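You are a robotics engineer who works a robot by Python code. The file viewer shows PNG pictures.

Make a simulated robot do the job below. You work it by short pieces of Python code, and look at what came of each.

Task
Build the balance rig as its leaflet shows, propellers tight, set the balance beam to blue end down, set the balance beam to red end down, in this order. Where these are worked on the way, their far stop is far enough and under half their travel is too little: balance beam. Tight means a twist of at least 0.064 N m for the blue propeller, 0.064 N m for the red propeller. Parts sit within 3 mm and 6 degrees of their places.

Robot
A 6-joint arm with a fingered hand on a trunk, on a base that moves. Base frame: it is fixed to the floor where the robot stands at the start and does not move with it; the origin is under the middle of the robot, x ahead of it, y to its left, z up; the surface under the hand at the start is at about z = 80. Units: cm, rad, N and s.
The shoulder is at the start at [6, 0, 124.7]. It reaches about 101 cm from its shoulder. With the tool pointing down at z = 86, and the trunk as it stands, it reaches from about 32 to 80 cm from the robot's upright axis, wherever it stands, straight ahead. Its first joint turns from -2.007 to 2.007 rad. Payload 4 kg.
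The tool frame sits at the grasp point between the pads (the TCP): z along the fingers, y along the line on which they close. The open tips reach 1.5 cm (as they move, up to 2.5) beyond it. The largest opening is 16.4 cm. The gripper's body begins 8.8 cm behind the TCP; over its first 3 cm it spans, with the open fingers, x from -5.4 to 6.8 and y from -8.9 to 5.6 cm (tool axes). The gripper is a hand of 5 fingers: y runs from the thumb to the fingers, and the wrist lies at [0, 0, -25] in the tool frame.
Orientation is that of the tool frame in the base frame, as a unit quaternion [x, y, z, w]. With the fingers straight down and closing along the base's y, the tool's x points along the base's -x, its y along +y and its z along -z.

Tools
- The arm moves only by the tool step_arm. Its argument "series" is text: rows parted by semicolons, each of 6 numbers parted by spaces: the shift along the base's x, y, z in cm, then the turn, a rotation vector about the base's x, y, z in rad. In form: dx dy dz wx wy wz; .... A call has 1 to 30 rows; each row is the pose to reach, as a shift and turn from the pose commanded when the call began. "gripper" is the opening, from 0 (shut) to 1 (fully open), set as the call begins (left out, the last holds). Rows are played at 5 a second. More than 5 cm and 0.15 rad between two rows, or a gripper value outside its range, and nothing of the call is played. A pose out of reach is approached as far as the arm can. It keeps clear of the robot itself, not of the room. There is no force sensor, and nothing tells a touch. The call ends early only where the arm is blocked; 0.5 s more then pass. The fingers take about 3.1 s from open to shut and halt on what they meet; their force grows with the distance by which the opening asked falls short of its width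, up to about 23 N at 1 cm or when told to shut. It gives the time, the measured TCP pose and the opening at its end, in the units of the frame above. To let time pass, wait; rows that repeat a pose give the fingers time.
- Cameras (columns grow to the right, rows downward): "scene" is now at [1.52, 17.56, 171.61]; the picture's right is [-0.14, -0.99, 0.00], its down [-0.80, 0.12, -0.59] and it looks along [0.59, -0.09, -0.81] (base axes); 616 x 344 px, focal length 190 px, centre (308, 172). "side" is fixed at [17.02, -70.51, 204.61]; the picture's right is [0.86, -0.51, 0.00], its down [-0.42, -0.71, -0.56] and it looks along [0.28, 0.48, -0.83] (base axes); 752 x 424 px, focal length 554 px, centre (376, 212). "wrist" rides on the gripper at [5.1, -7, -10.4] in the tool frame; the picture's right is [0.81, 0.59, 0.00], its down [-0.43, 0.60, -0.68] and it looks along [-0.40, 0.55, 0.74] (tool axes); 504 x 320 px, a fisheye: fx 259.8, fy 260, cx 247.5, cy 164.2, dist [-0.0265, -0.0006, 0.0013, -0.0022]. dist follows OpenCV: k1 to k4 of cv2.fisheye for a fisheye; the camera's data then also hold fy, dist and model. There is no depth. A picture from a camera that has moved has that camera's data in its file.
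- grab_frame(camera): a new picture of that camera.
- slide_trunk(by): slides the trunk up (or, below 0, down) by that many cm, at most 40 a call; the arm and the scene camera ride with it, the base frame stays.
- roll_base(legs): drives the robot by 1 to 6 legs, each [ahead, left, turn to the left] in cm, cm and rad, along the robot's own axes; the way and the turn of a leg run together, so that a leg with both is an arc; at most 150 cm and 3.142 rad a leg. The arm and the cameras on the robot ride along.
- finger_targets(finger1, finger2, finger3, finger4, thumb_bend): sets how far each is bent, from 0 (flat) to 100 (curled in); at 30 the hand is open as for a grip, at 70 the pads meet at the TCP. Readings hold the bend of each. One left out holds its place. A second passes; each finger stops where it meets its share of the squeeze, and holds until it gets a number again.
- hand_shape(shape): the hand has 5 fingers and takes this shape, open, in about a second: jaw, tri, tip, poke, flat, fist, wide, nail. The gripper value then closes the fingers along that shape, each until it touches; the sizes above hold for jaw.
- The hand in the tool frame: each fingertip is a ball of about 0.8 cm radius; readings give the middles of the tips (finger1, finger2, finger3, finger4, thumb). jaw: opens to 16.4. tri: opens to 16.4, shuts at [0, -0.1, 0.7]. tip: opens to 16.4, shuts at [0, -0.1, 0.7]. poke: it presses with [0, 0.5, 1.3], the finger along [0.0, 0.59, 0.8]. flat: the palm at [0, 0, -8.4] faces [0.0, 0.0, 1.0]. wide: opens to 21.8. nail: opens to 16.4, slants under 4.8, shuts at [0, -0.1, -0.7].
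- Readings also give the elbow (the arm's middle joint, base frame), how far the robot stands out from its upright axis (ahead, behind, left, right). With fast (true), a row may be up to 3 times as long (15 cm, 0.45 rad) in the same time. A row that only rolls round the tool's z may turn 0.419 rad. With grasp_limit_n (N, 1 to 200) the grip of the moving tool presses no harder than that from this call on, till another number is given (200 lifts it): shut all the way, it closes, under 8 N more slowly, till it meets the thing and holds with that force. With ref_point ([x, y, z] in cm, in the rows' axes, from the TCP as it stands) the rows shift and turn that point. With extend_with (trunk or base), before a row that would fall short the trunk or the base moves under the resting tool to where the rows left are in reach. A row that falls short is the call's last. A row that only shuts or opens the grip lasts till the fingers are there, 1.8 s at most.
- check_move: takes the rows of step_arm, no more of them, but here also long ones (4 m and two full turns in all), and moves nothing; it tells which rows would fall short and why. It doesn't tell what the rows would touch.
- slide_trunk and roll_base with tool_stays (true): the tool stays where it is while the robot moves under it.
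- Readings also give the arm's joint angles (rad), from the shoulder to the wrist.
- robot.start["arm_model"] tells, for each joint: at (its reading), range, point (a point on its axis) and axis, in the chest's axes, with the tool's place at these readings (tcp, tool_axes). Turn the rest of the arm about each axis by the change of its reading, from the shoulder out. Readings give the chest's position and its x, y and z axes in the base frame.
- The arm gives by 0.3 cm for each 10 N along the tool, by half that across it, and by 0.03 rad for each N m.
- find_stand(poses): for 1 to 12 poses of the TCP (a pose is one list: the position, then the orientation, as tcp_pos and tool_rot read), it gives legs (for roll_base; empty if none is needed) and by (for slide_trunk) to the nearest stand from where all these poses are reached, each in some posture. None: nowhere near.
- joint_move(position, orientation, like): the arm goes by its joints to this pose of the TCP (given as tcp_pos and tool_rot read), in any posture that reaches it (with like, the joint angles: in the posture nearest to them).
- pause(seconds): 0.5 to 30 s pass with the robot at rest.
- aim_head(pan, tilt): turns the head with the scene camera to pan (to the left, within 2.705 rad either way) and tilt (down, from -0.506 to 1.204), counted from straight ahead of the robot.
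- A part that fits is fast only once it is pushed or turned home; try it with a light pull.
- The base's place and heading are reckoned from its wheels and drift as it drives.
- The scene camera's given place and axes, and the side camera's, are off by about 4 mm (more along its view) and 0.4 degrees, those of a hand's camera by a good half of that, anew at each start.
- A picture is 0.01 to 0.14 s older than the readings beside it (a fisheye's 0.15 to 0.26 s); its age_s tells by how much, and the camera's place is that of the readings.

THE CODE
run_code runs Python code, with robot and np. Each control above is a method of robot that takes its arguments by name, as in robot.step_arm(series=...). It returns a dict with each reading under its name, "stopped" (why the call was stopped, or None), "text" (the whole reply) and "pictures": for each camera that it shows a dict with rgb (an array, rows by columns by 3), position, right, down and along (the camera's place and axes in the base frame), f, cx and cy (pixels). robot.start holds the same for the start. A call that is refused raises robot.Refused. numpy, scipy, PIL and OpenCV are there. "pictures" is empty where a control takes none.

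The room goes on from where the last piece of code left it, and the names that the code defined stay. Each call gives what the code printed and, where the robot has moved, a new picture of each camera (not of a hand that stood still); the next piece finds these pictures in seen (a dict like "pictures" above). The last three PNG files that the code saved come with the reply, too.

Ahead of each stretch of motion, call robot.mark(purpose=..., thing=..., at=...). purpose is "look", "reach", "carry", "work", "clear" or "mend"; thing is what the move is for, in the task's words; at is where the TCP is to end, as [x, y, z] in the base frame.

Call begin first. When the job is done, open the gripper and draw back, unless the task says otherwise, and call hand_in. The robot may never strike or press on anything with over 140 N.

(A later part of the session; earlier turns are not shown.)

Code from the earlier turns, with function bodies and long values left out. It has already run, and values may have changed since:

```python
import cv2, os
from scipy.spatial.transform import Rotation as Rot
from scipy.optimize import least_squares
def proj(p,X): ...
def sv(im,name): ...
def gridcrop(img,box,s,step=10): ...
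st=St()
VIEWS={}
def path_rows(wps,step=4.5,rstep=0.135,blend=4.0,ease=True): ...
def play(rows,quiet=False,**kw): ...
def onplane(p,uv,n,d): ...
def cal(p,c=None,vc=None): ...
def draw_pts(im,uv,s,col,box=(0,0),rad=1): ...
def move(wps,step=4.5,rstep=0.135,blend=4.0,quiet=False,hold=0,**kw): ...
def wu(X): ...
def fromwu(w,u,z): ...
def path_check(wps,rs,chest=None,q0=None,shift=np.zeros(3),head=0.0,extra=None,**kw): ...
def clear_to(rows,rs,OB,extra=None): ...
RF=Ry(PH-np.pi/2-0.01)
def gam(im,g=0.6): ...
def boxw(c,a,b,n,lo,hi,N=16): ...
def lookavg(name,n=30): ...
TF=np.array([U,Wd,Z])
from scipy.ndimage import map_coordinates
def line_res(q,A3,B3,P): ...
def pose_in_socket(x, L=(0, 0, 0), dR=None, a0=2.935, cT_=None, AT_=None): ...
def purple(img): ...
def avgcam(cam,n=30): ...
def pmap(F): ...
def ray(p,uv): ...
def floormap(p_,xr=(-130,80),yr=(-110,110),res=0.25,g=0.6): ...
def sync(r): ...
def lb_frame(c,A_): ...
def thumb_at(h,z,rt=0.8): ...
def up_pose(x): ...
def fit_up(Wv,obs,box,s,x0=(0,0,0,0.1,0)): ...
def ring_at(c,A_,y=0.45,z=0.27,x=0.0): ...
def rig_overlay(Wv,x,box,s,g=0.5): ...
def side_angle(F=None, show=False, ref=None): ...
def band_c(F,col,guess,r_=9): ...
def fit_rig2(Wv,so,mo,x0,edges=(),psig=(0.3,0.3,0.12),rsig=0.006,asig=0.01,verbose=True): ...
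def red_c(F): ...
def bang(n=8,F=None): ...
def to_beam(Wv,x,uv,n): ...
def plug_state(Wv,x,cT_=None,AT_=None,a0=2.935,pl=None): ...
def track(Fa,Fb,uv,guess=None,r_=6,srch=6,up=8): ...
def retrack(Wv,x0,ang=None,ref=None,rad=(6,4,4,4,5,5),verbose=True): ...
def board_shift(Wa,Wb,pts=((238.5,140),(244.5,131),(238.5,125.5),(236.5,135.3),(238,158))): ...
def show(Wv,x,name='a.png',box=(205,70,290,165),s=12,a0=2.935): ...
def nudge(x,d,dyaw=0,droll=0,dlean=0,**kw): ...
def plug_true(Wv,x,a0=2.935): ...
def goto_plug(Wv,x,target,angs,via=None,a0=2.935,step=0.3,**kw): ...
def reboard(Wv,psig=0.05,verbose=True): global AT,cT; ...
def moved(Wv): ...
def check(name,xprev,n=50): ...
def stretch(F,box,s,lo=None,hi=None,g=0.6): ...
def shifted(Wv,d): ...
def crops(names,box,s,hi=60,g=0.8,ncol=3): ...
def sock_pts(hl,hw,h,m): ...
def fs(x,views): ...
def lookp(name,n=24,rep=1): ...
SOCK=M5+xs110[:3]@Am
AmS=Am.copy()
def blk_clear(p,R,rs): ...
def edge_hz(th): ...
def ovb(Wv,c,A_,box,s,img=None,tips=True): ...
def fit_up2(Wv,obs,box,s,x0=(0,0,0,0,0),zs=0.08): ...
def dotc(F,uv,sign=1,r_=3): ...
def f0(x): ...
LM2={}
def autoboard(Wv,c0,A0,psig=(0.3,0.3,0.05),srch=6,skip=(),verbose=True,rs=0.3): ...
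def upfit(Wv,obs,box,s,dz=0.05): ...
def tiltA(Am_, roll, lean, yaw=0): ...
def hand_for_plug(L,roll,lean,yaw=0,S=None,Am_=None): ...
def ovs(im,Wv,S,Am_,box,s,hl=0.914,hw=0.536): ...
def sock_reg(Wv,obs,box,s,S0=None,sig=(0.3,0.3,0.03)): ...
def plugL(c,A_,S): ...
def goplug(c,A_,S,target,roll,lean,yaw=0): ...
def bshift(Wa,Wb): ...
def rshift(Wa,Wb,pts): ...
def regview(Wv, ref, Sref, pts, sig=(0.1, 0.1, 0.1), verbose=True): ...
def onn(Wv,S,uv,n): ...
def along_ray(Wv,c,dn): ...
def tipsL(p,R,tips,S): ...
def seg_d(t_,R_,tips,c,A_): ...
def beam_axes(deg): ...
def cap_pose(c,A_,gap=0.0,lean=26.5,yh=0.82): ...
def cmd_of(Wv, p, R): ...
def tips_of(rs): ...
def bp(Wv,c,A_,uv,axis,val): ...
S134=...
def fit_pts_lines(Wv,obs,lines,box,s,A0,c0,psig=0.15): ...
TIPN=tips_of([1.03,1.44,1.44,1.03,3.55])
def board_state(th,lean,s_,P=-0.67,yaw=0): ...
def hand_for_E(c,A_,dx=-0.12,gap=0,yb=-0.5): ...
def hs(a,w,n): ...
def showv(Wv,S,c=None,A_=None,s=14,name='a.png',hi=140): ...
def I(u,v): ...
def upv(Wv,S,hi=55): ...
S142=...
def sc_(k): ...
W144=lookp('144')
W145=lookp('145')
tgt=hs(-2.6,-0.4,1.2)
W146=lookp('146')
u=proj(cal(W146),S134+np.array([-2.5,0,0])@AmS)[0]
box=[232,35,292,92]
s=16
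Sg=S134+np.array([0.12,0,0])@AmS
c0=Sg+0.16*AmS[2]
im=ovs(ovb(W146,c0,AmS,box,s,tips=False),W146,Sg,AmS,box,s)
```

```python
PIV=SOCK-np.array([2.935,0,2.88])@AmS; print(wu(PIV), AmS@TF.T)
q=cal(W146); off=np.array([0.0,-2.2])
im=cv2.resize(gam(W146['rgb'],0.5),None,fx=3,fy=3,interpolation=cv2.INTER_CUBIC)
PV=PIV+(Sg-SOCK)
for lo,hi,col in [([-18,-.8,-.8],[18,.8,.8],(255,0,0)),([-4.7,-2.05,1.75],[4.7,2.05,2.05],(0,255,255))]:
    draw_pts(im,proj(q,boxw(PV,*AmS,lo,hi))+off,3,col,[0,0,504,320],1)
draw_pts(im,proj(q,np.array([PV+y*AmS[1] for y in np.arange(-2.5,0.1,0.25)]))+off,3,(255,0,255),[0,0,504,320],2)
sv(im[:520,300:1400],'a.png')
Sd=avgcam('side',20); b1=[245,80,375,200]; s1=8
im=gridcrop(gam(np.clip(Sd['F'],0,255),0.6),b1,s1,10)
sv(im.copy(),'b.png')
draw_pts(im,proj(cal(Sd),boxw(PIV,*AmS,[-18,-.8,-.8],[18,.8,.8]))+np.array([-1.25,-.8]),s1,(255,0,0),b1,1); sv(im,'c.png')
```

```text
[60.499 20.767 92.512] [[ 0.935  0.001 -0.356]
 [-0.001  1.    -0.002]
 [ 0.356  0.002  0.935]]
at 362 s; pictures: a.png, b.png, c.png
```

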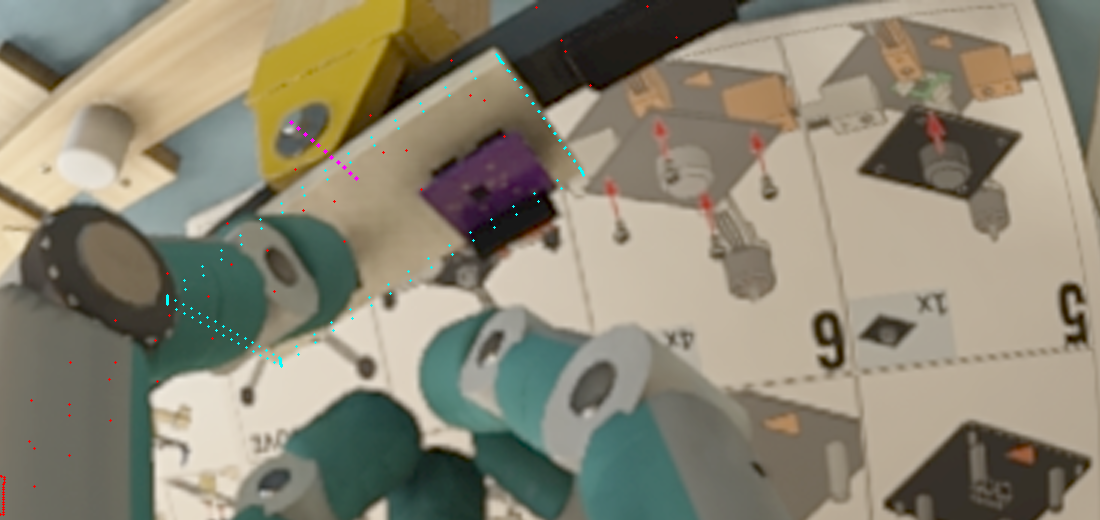

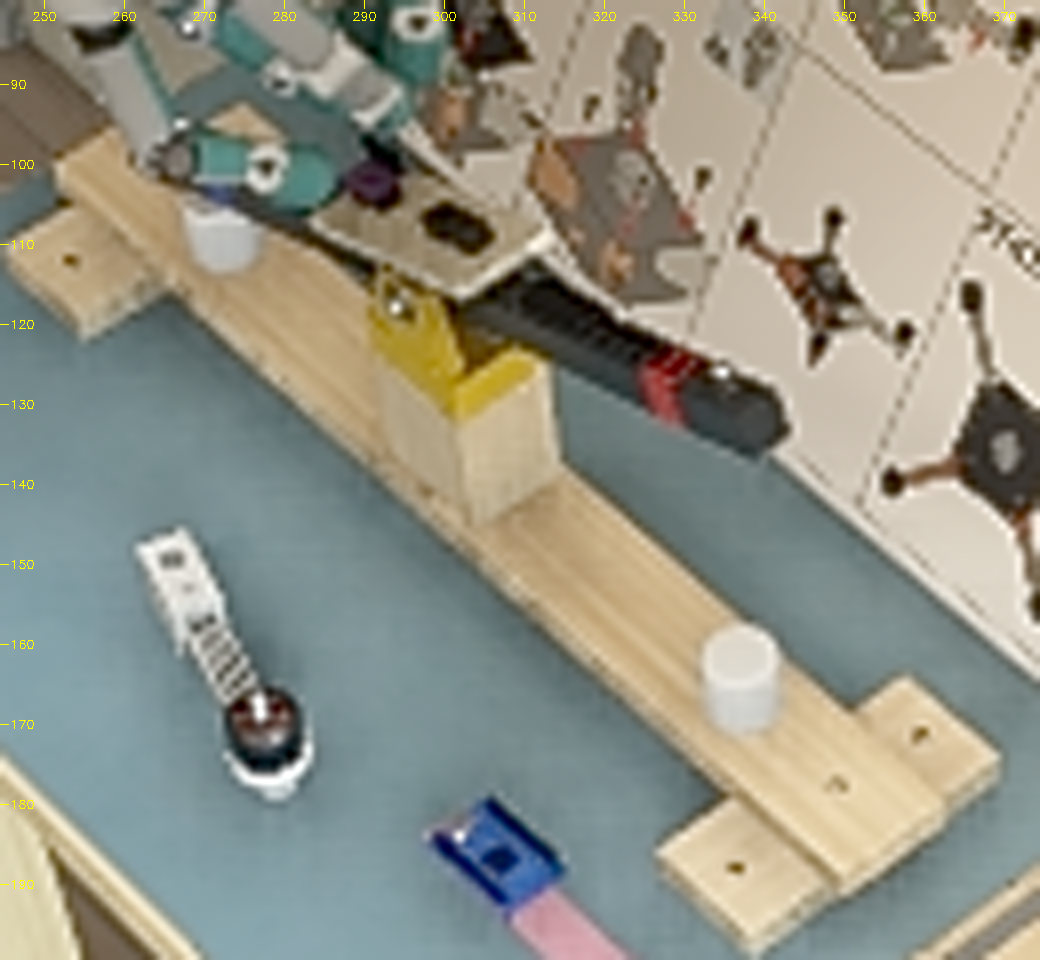

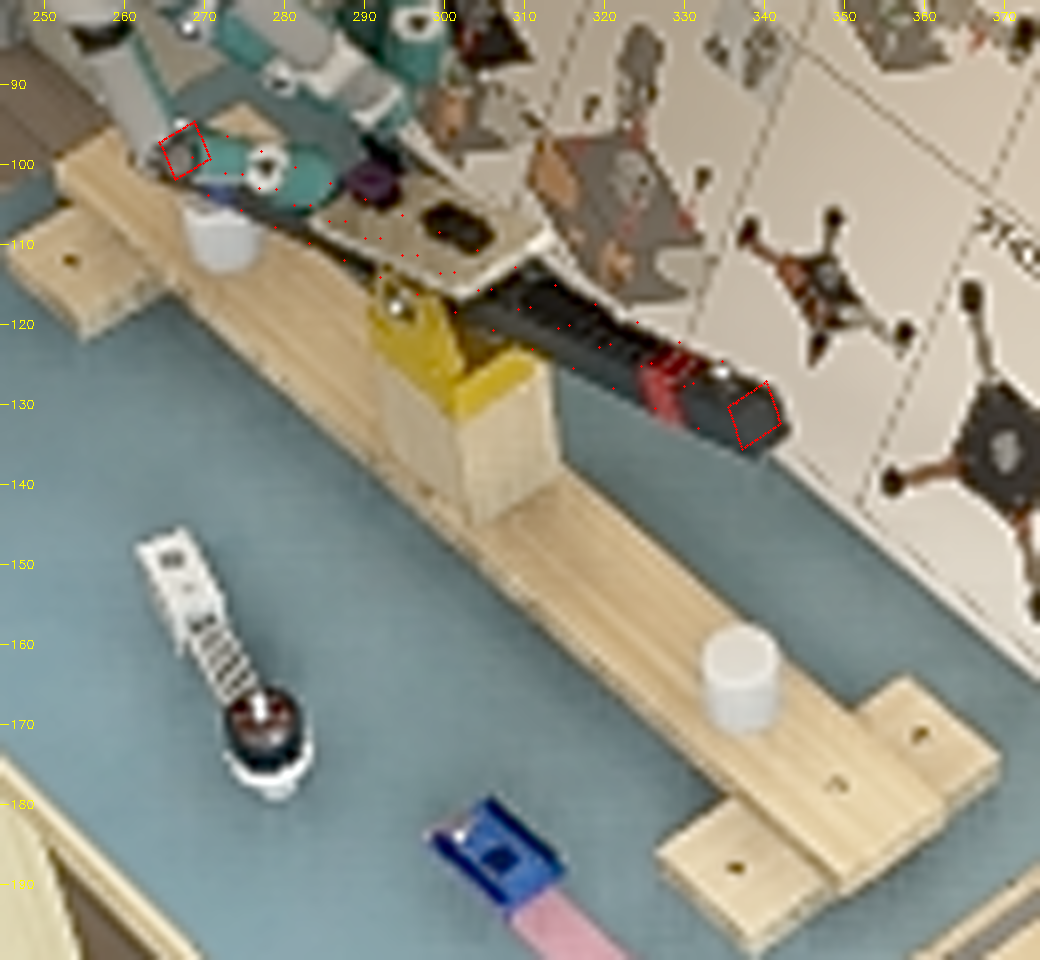

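```python
def Rhand(roll,lean,psi=0.0):
    Ab=beam_axes(roll); th=np.radians(lean)
    Ab=Rot.from_rotvec(psi*Ab[2]).apply(Ab)
    ty=np.cos(th)*Ab[1]+np.sin(th)*Ab[2]; tz=np.sin(th)*Ab[1]-np.cos(th)*Ab[2]
    return Rot.from_matrix(np.array([Ab[0],ty,tz]).T)
print((Rhand(-20.8,26.5)*st.R.inv()).as_rotvec(), (Rhand(0,0)*RF.inv()).as_rotvec())
def beam_sph(deg):
    Ab=beam_axes(deg)
    L=[[*(PIV+np.array([x,0,0])@Ab),0.95] for x in np.arange(-18,18.1,0.5)]
    D=[[*(PIV+np.array([x,y,1.8])@Ab),0.35] for x in np.arange(-4.4,4.5,0.55) for y in(-1.75,-.9,0,.9,1.75)]+[[*(PIV+np.array([x,0,2.4])@Ab),0.65] for x in(-3.1,-2.2,-1.3)]
    D+=[[*(PIV+np.array([2.935+x,y,2.85])@Ab),0.3] for x in (-1,0,1) for y in (-.8,0,.8)]+[[*(PIV+np.array([2.935+x,.8,3.45])@Ab),0.3] for x in (-.7,0,.7)]
    D+=[[*(PIV+np.array([x,0,1.15])@Ab),0.35] for x in(-17,17)]
    return np.array(L),np.array(D)
def push_pose(deg,a,R,gap=0):
    Ab=beam_axes(deg); T=R.apply(TIPN[[0,3]]); mid=T.mean(0); low=(T@Ab[2]).min()-mid@Ab[2]
    return PIV+np.array([a,0.1,0.85+0.92+gap-low])@Ab-mid
wps=[]; info=[]
R0=Rhand(-16,20); wps.append((push_pose(-20.8,-7.5,R0,4.2),R0)); 
R0=Rhand(-14,17); wps.append((push_pose(-20.8,-11.5,R0,1.5),R0))
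for deg in np.linspace(-20.8,21.6,8):
    f=(deg+20.8)/42.4; R_=Rhand(-13+17*f,15-8*f); wps.append((push_pose(deg,-11.5,R_),R_)); info.append(deg)
rs=[1.03,1.44,1.44,1.03,3.55]
for (p,R_),deg in zip(wps,[-20.8,-20.8]+info):
    L,D=beam_sph(deg); print(round(deg,1),wu(p).round(1),clear_to([(p,R_)],rs,L),clear_to([(p,R_)],rs,D))
rows=path_rows(wps,step=2.2,blend=1.5); print(len(rows)); print(clear_to(rows[:8],rs,beam_sph(-20.8)[1]))
path_check(wps,rs,step=2.2,blend=1.5)
```

```text
[ 0.006 -0.024  0.005] [0.   0.   0.01]
-20.8 [ 60.7  16.1 101.6] [3.9] [3.2]
-20.8 [ 60.7  11.4 100.5] [1.4] [3.5]
-20.8 [60.7 10.9 99.1] [-0.1] [2.5]
-14.7 [60.7 10.2 97.9] [-0.1] [2.6]
-8.7 [60.8  9.8 96.7] [-0.1] [2.8]
-2.6 [60.8  9.4 95.6] [-0.1] [3.]
3.4 [60.8  9.2 94.4] [-0.1] [3.]
9.5 [60.8  9.1 93.3] [-0.1] [2.7]
15.5 [60.8  9.1 92.1] [-0.1] [2.4]
21.6 [60.8  9.3 90.9] [-0.1] [2.1]
12
[3.  2.7 2.5 2.9 3.6 4.3 2.9 1.3]
12 rows; ik ok True hand {'wall': 35.2, 'table': 9.0, 'quad': 11.0, 'rig': 25.0} arm {'wall': 38.5, 'table': 31.6, 'quad': 23.8, 'rig': 36.0} 
  q end [-0.372  0.767  0.     1.804  0.114  0.442  0.064] qmin [-0.833  0.566  0.     1.775 -0.851  0.439  0.064] qmax [-0.372  0.767  0.     1.887  0.114  0.716  1.205]
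at 362 s; pictures: none, as the robot has not moved
```

```python
robot.mark(purpose='work',thing='balance beam',at=[float(x) for x in wps[-1][0].round(1)])
r=move(wps,step=1.9,blend=1.5)
W147=lookp('147')
Sd=avgcam('side',20); print('bang',bang(F=Sd['F']))
im=gridcrop(gam(np.clip(Sd['F'],0,255),0.6),b1,s1,10)
draw_pts(im,proj(cal(Sd),boxw(PIV,*beam_axes(20.8),[-18.5,-.85,-.85],[18.5,.85,.85]))+np.array([-1.25,-.8]),s1,(255,0,0),b1,1); sv(im,'c.png')
sv(cv2.resize(gam(W147['rgb'],0.5),None,fx=2.5,fy=2.5,interpolation=cv2.INTER_CUBIC),'a.png')
```

```text
t 364.7 tcp [57.25, 21.74, 90.96] rot [0.627, 0.776, 0.072, 0.011] open 1.88 stopped None
  err [-0.293 -0.06   0.049] rot err(mrad) [ 4.183 -3.134  4.953] joints [-0.382, 0.75, 0.0, 1.822, 0.122, 0.433, 0.056]
  bend [70.0, 67.0, 67.0, 69.0, 56.0] tips [[0.91, -0.21, 0.6], [1.03, 0.95, 0.65], [-0.76, 1.2, 0.66], [-1.08, -0.32, 0.64], [-0.03, -3.59, 0.67]]
camtool err [-0.284 -0.164  0.155] [ 4.411 -4.708  5.105]
t 365.2 err [-0.29 -0.06  0.05] in beam [-0.01 -0.3   0.05] bend [70.0, 67.0, 67.0, 69.0, 56.0] open 1.88
bang 17.82
at 365 s; pictures: scene, wrist, side, c.png, a.png
```

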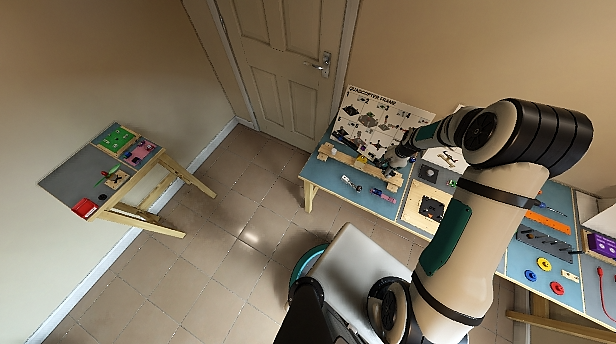

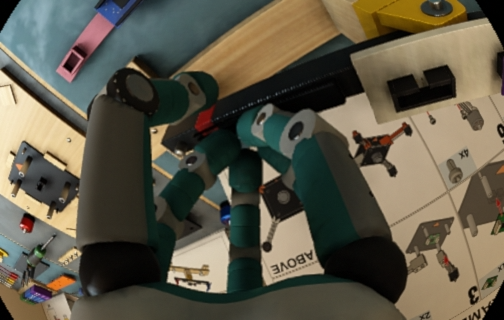

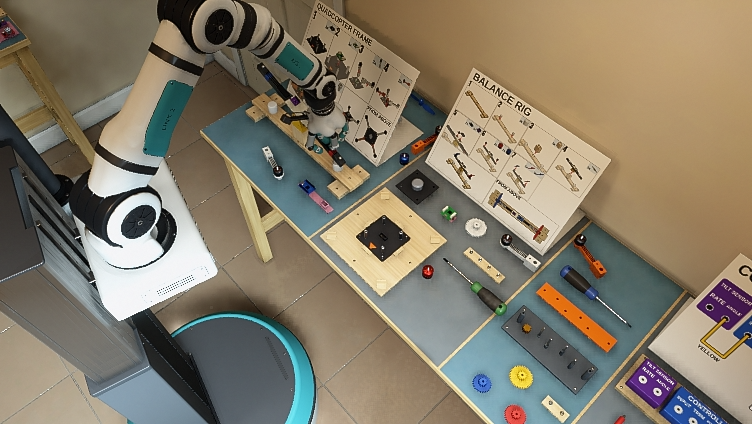

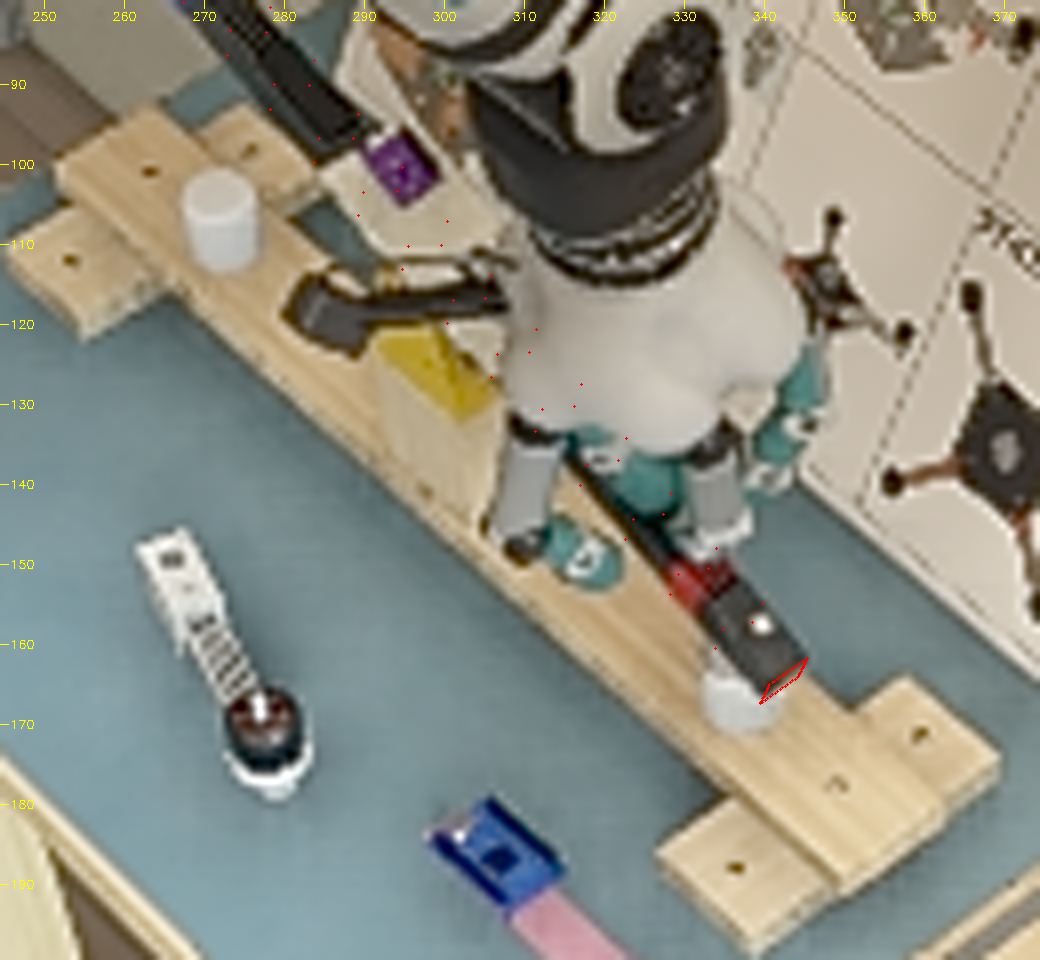

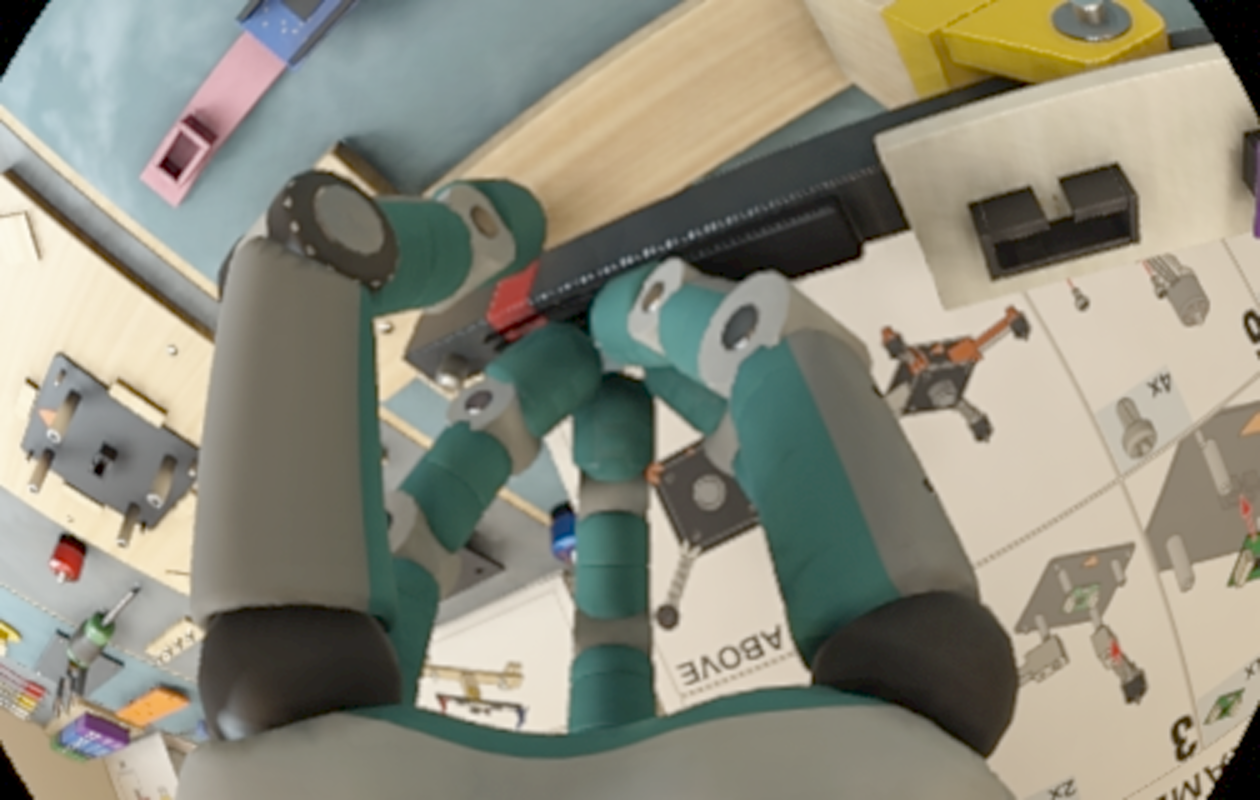

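```python
W147=lookavg('147',60)
box=[380,58,464,120]; s=14
sv(stretch(W147['F'],box,s,lo=0,hi=110,g=0.6),'a.png')
AR=beam_axes(20.8); SL=PIV+np.array([-2.2,0,2.88])@AR
im=stretch(W147['F'],box,s,lo=0,hi=110,g=0.6); sv(ovs(im,W147,SL,AR,box,s,hl=1.435,hw=0.525),'b.png')
print(((SL-cal(W147)['position'])@AR.T).round(2))
```

```text
camtool err [-0.284 -0.164  0.155] [ 4.411 -4.708  5.105]
[ 1.38  7.86 -7.44]
at 365 s; pictures: a.png, b.png
```

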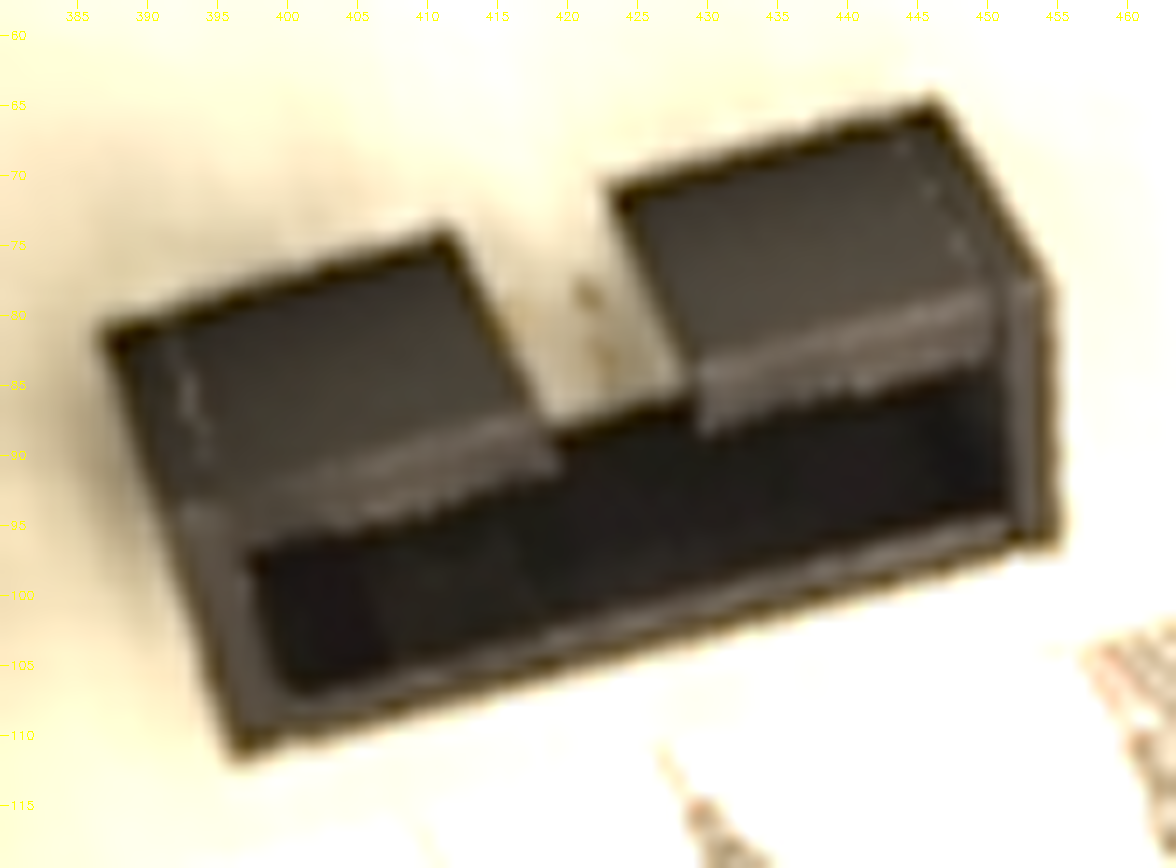

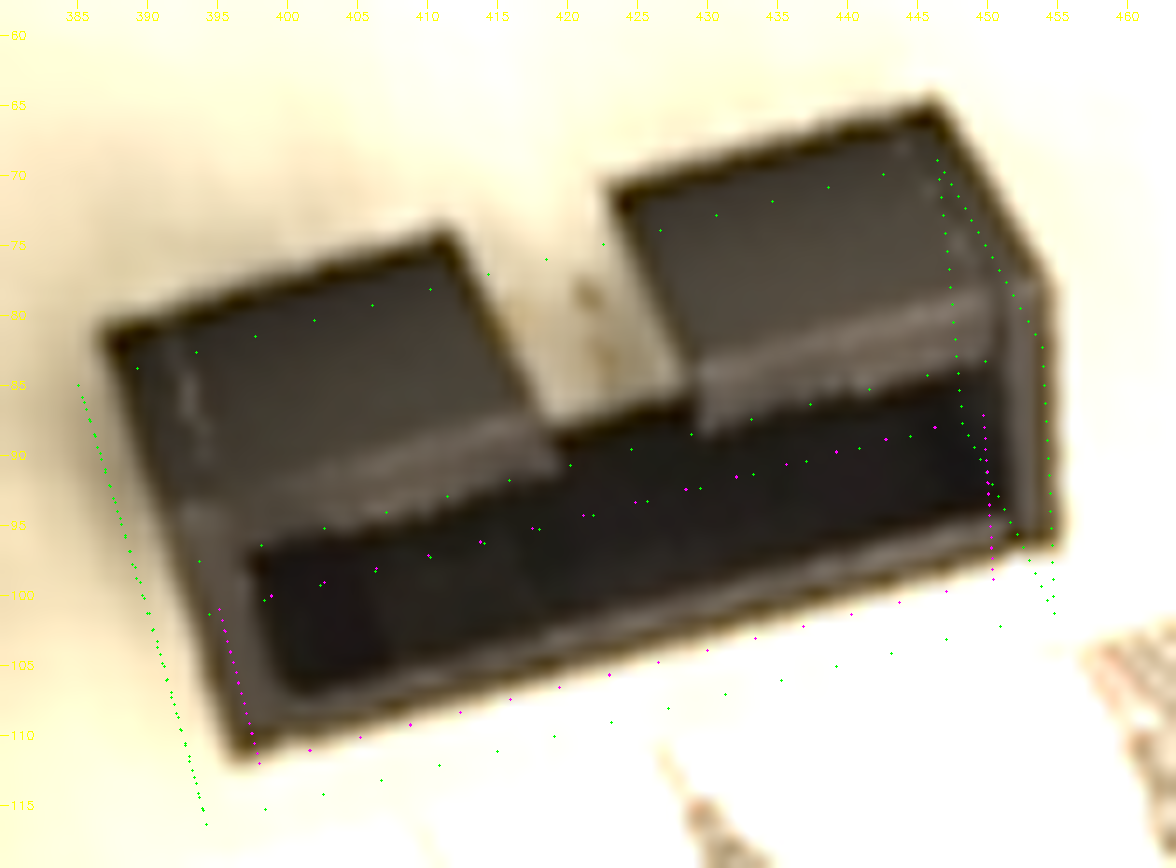

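```python
box2=[335,0,504,140]; sv(gridcrop(gam(W147['rgb'],0.5),box2,7,10),'a.png')
OB147={'FLb':(446.6,64.0),'Lr':(422.4,70.4),'Rl':(411.8,73.3),'FRb':(386.3,80.7),'BRt':(395.8,112.0),'BLt':(455.0,96.6),'FLt':(454.6,77.6),'iFR':(397.0,96.7),'iBR':(399.6,107.3),'iBL':(451.4,94.0),'iFL':(450.7,82.6),'iLr':(429.5,88.6),'iRl':(419.8,91.0)}
def lsock_pts(hl,hw,h,m,il,iw):
    d=sock_pts(hl,hw,h,m); d.update({'FLt':(hl,-hw,0),'iFR':(-il,-iw,0),'iBR':(-il,iw,0),'iBL':(il,iw,0),'iFL':(il,-iw,0),'iLr':(m,-iw,0),'iRl':(-m,-iw,0)}); return d
q=cal(W147)
def f(x):
    A_=Rot.from_rotvec(x[3:6]).apply(AR); P_=lsock_pts(*x[6:12])
    return np.r_[np.concatenate([(proj(q,SL+x[:3]@AR+np.array(P_[k])@A_)[0]-uv)/0.4 for k,uv in OB147.items()]),x[:3]/0.15,x[3:6]/0.05]
s_=least_squares(f,np.r_[np.zeros(6),1.435,.525,.83,.25,1.22,.33]); print(s_.x.round(3),np.degrees(AR@s_.x[3:6]).round(2)); print((s_.fun[:-6]*.4).round(1))
```

```text
[ 0.11  -0.122 -0.103 -0.028  0.016 -0.005  1.419  0.524  0.844  0.233  1.217  0.308] [ 1.06 -1.39 -0.69]
[-0.1  0.2 -0.2  0.1  0.4 -0.1  0.  -0.3  0.1  0.1  0.2 -0.1  0.1  0.   0.   0.3 -0.1  0.1 -0.2 -0.1  0.   0.2  0.2 -0.4 -0.5 -0. ]
at 365 s; pictures: a.png
```

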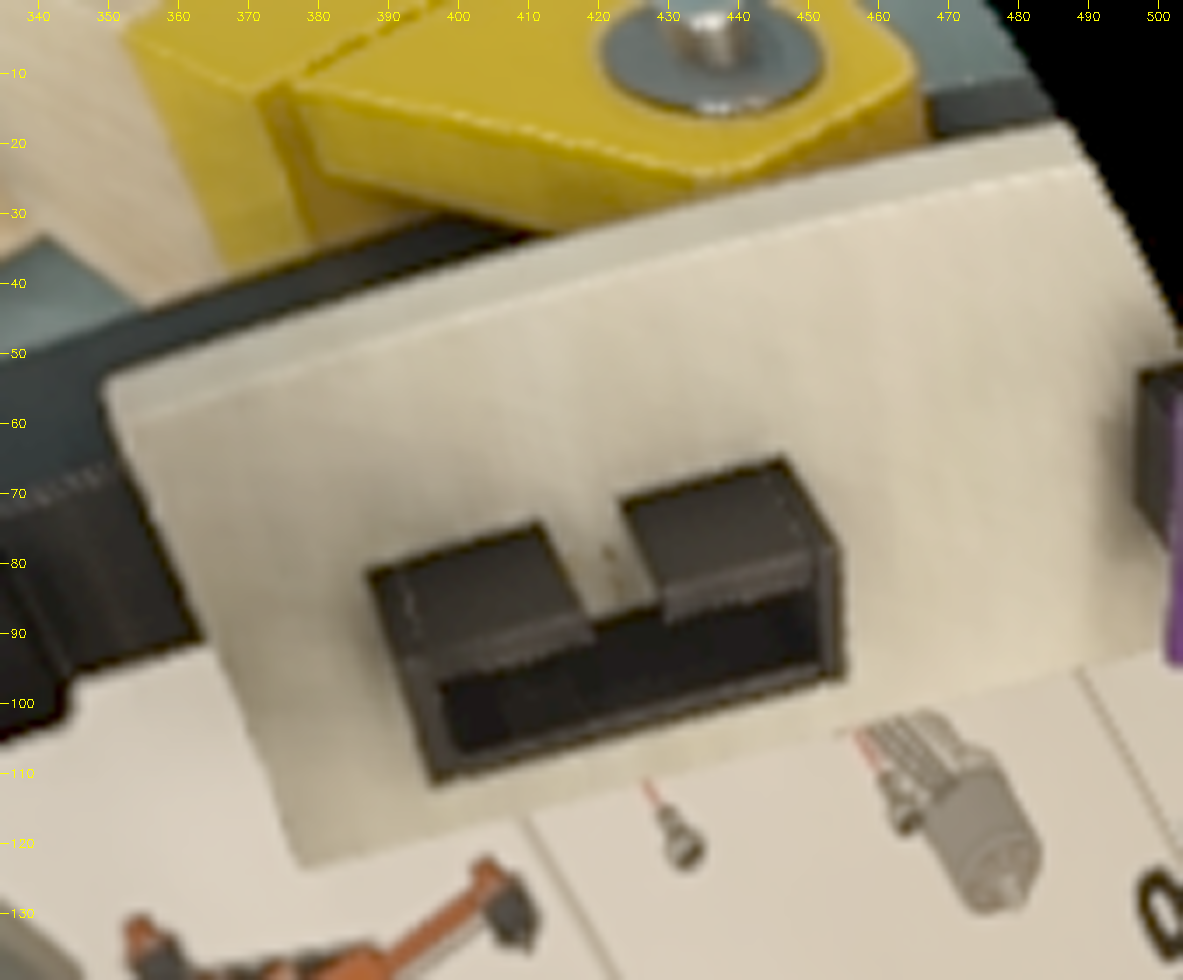

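```python
def edge_pts(F,q,P0,P1,n=14,half=3.0,sign=None,ch=None):
    # sub-pixel edge points along the projected segment P0-P1 (strongest gradient across it)
    g=np.log(F.mean(2)+8) if ch is None else ch; out=[]
    for t in np.linspace(0,1,n):
        X=P0+(P1-P0)*t; u0=proj(q,X)[0]; d=proj(q,X+(P1-P0)*0.01)[0]-u0; d/=np.linalg.norm(d); nr=np.array([-d[1],d[0]])
        ss=np.arange(-half,half+.01,0.1); prof=np.mean([map_coordinates(g,[(u0[1]+ss*nr[1]+k*d[1]),(u0[0]+ss*nr[0]+k*d[0])],order=3,mode='nearest') for k in(-1,0,1)],0)
        gr=np.gradient(prof); gr=np.abs(gr) if sign is None else gr*sign; i=gr.argmax(); out.append((u0+ss[i]*nr,gr[i]*10))
    return out
def line_res(q,P0,P1,uv):
    # distance (px) of pixel uv from the projected 3D line
    o=q['position']; d=ray(q,uv); d=d[1] if isinstance(d,tuple) else d; d=np.ravel(d)[-3:]; d=d/np.linalg.norm(d); nn=np.cross(P0-o,P1-o); nn/=np.linalg.norm(nn); return 260*(nn@d)
x147=s_.x.copy(); A_=Rot.from_rotvec(x147[3:6]).apply(AR); S_=SL+x147[:3]@AR; h=x147[8]
print(((onplane(q,(352,60.3),S_-h*A_[2],A_[2])-S_)@A_.T).round(2) if True else '', ((onplane(q,(377.5,123.8),S_-h*A_[2],A_[2])-S_)@A_.T).round(2), ((onplane(q,(488,23.6),S_-h*A_[2],A_[2])-S_)@A_.T).round(2), ((onplane(q,(489,95.3),S_-h*A_[2],A_[2])-S_)@A_.T).round(2))
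```

```text
[ -25.56  193.27 -273.65] [ -60.34  866.83 -724.03] [  935.24   980.81 -1387.7 ] [-440.11 -771.91  644.14]
at 365 s; pictures: none, as the robot has not moved
```

```python
def hitp(q,uv,P0,nn):
    d=ray(q,uv); o=q['position']; return o+d*((P0-o)@nn)/(d@nn)
for uv in [(352,60.3),(377.5,123.8),(488,23.6),(489,95.3)]: print(((hitp(q,uv,S_-h*A_[2],A_[2])-S_)@A_.T).round(2))
F=W147['F']; gl=np.log(F.mean(2)+8)
Wp=lambda L: S_+np.array(L)@A_
E_={}
E_['front_b']=edge_pts(F,q,Wp([-2.2,-2.08,-h-.3]),Wp([3.4,-2.08,-h-.3]),n=16,half=3.5)
E_['back']=edge_pts(F,q,Wp([-2.2,2.05,-h]),Wp([3.0,2.05,-h]),n=16,half=3,ch=F[...,2]/30)
im=gridcrop(gam(W147['rgb'],0.5),box2,7,10)
for k in E_: draw_pts(im,np.array([e[0] for e in E_[k]]),7,(255,0,0),box2,2); print(k,np.array([(hitp(q,e[0],Wp([0,0,-h-(.3 if k=='front_b' else 0)]),A_[2])-S_)@A_.T for e in E_[k]])[:,:2].round(2).T)
sv(im,'a.png')
```

```text
[-2.46 -1.99 -0.84]
[-2.42  1.95 -0.84]
[ 3.74 -2.04 -0.84]
[ 3.88  1.99 -0.84]
front_b [[-2.2  -1.82 -1.45 -1.08 -0.71 -0.33  0.04  0.41  0.79  1.16  1.53  1.9   2.28  2.65  3.02  3.39]
 [-2.13 -2.13 -2.13 -2.13 -2.15 -2.15 -2.15 -2.13 -2.13 -2.13 -2.13 -2.13 -2.13 -2.14 -2.17 -2.16]]
back [[-2.2  -1.85 -1.51 -1.15 -0.81 -0.47 -0.13  0.25  0.56  0.91  1.26  1.61  1.95  2.29  2.66  2.97]
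 [ 1.98  2.    1.98  2.27  2.09  1.98  1.98  2.27  1.98  1.98  1.99  2.05  1.98  1.97  2.07  1.93]]
at 365 s; pictures: a.png
```

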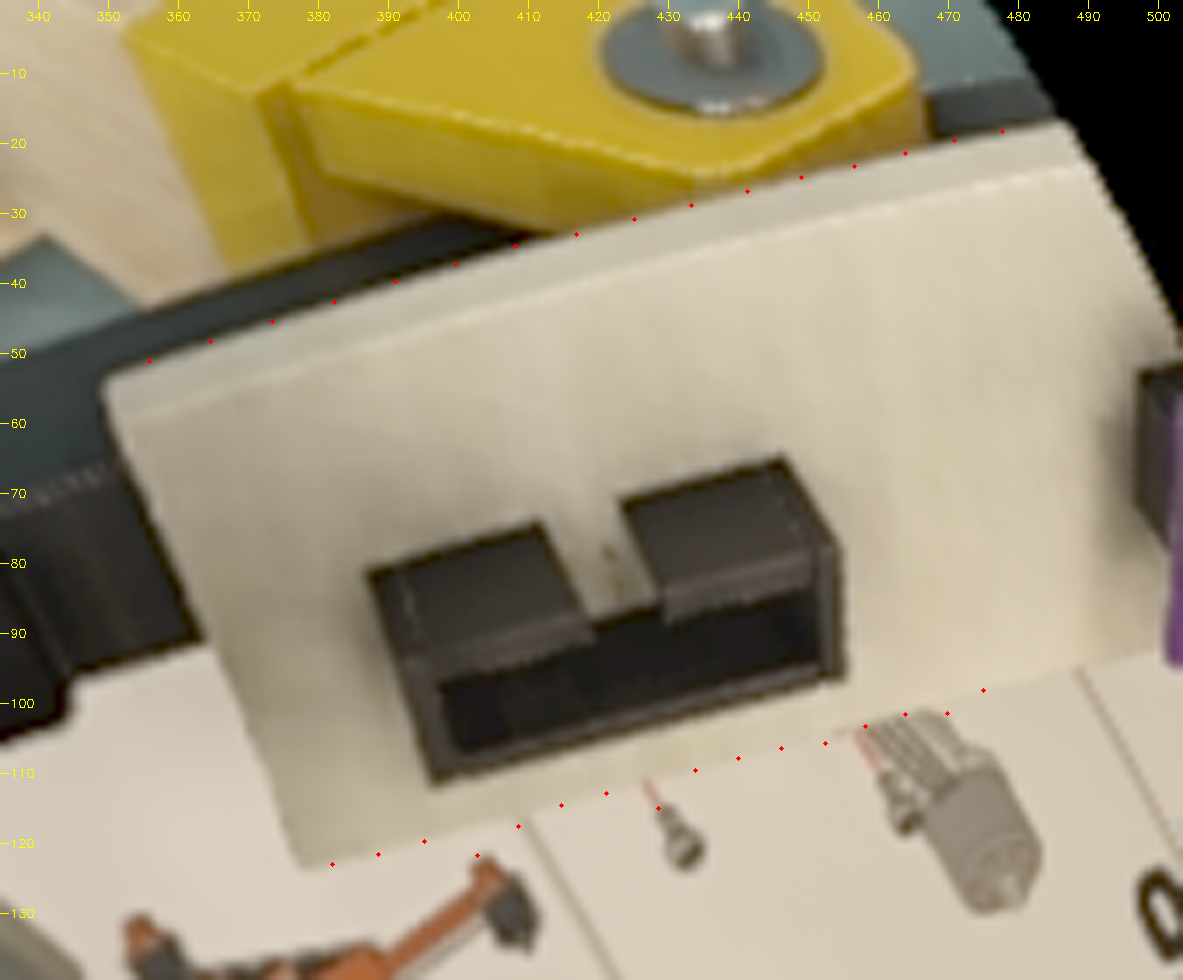

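```python
print(st.last['text'][:900])
BB0=fromwu(50.5,7.3,81.3)
hov=fromwu(51.2,7.3,87.5)
wps=[(fromwu(60.3,8.4,93.6),Rhand(3,5)),(fromwu(55.0,7.6,93.0),Rhand(1,2)),(hov,RF)]
rows=path_rows(wps,step=3.0,blend=2.0); L,D=beam_sph(20.8)
rs_t=lambda i:[min(4.2,1.2+2.7*0.2*(i+1))]*4+[4.2]
print(len(rows),clear_to(rows,rs_t,L),clear_to(rows,rs_t,D))
path_check(wps,[4.2]*5,step=3.0,blend=2.0)
```

```text
time: 365.2
tcp_pos: [57.25, 21.74, 90.96]
tool_rot: [0.627, 0.776, 0.073, 0.012]
opening: 1.88
shape: fingers
bend: [70.0, 67.0, 67.0, 69.0, 56.0]
fingertips: [[0.91, -0.21, 0.6], [1.03, 0.95, 0.65], [-0.76, 1.2, 0.66], [-1.08, -0.32, 0.64], [-0.03, -3.59, 0.67]]
joint angles: [-0.382, 0.75, 0.0, 1.822, 0.124, 0.433, 0.056]
elbow: [30.94, 9.9, 147.82]
trunk travel left (down, up): [-77.5, 21.5]
robot x, y, heading: [0.11, -0.02, -0.003]
stands out: [62.4, 31.1, 30.8, 30.8]
chest position: [0.09, 0.34, 124.67]
chest axes: [[1.0, -0.0055, -0.0016], [0.0055, 1.0, -0.0015], [0.0016, 0.0015, 1.0]]
head pan, tilt: [0.702, 1.1]
6 [1.1 2.5 2.8 2.8 2.8 2.7] [2.9 4.  4.3 3.8 3.7 3.9]
6 rows; ik ok True hand {'wall': 33.9, 'table': 6.0, 'quad': 10.1, 'rig': 24.1} arm {'wall': 38.3, 'table': 28.5, 'quad': 24.3, 'rig': 36.4} 
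  q end [-0.392  0.74   0.     2.    -0.     0.403  0.191] qmin [-0.392  0.663  0.     1.802 -0.     0.403  0.083] qmax [-0.369  0.74   0.     2.     0.091  0.526  0.191]
at 365 s; pictures: none, as the robot has not moved
```

```python
prev=None
for k,v in VIEWS.items():
    sh=v['r'].get('shape')
    if sh!=prev: print(k,sh,v['r'].get('time'))
    prev=sh
```

```text
0 jaw 0.0
1 tri 4.7
2 fingers 7.7
27 jaw 73.3
31 fingers 85.4
42 jaw 108.0
43 tri 114.2
51 jaw 136.9
54 fingers 142.8
78 jaw 198.4
82 fingers 221.9
108 jaw 280.1
112 fingers 288.4
at 365 s; pictures: none, as the robot has not moved
```

```python
robot.mark(purpose='reach',thing='blue board',at=[float(x) for x in fromwu(50.7,7.3,82.3).round(1)])
r=move(wps,step=3.0,blend=2.0,gripper=0.415,grasp_limit_n=200)
W148=lookp('148',n=40)
u=proj(cal(W148),BB0)[0]; box=[int(u[0])-55,max(int(u[1])-45,0),int(u[0])+55,int(u[1])+45]; s=10
sv(gridcrop(gam(W148['rgb'],0.6),box,s,5),'a.png'); print(box, bang())
```

```text
t 366.8 tcp [48.19, 17.93, 87.5] rot [0.63, 0.776, 0.0, 0.001] open 6.84 stopped None
  err [-0.346  0.069  0.   ] rot err(mrad) [-1.266 -1.55   5.94 ] joints [-0.405, 0.726, 0.0, 2.021, -0.003, 0.391, 0.194]
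  bend [53.0, 53.0, 54.0, 53.0, 53.0] tips [[4.03, -1.34, 0.58], [2.56, 3.44, 0.55], [-2.54, 3.38, 0.6], [-4.04, -1.24, 0.59], [-0.06, -4.14, 0.7]]
camtool err [-0.34   0.031  0.081] [-0.208 -2.514  8.656]
t 367.3 err [-0.33  0.09  0.01] in beam [ 0.14 -0.3   0.06] bend [53.0, 53.0, 54.0, 53.0, 53.0] open 6.84
[184, 42, 294, 132] 14.63
at 367 s; pictures: scene, wrist, side, a.png
```

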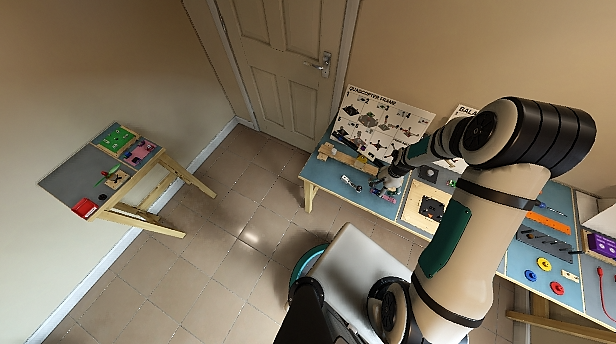

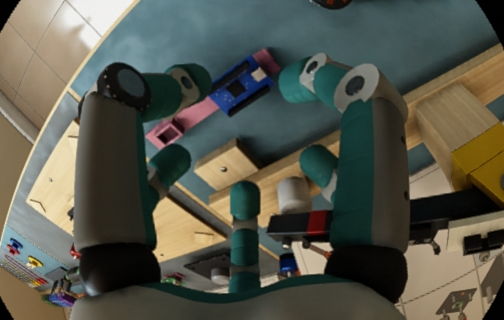

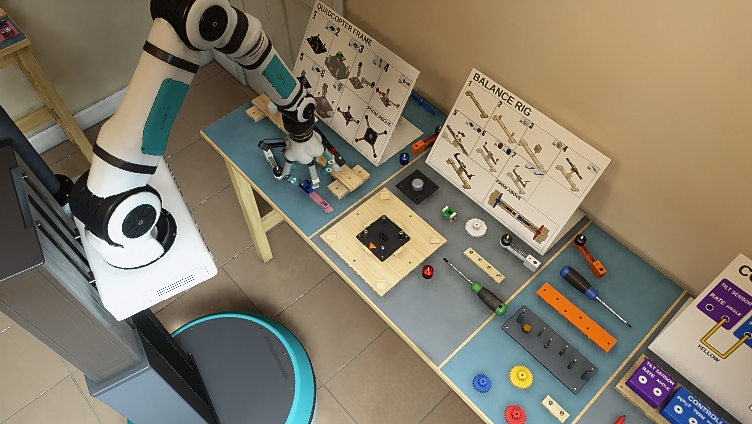

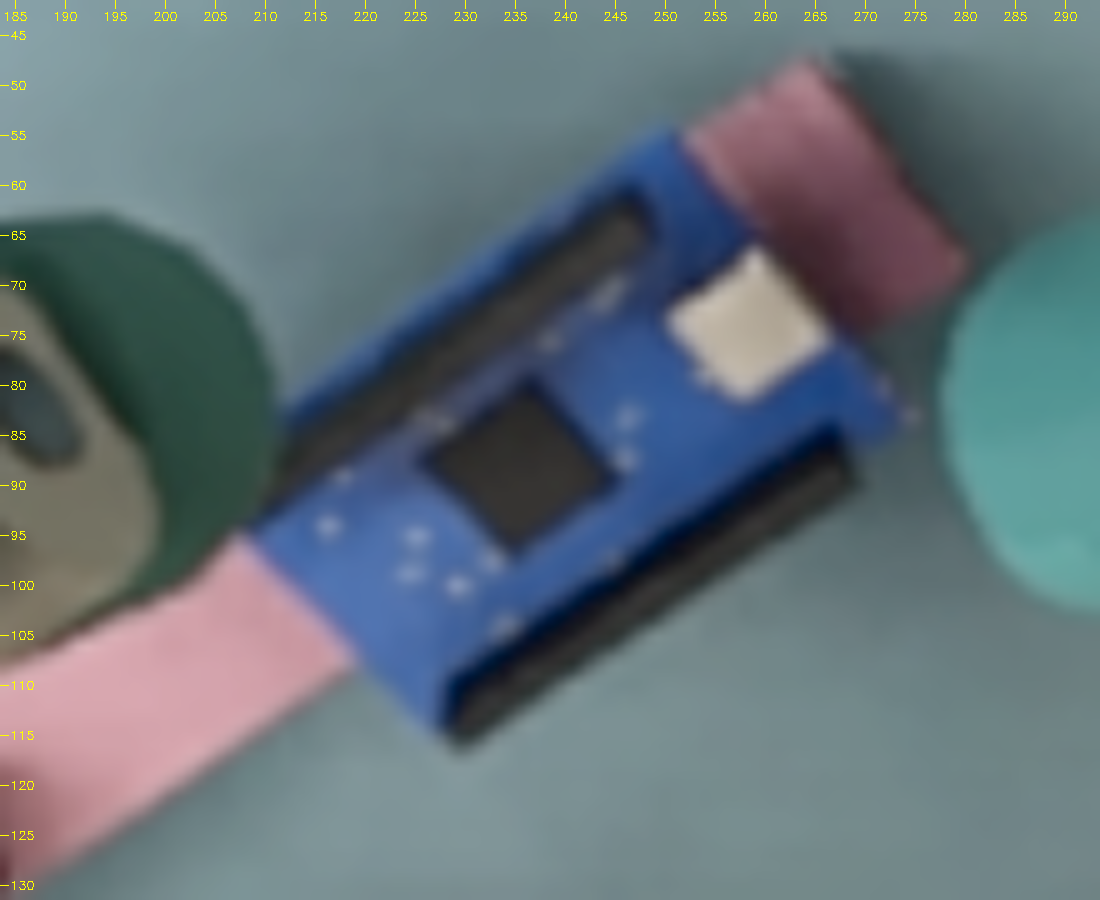

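```python
bx=[85,0,150,40]; sv(gridcrop(gam(W147['rgb'],0.7),bx,16,5),'a.png')
box=[200,48,282,122]; s=13
sv(stretch(W148['F'],box,s,lo=0,hi=130,g=0.7),'b.png')
```

```text
at 367 s; pictures: a.png, b.png
```

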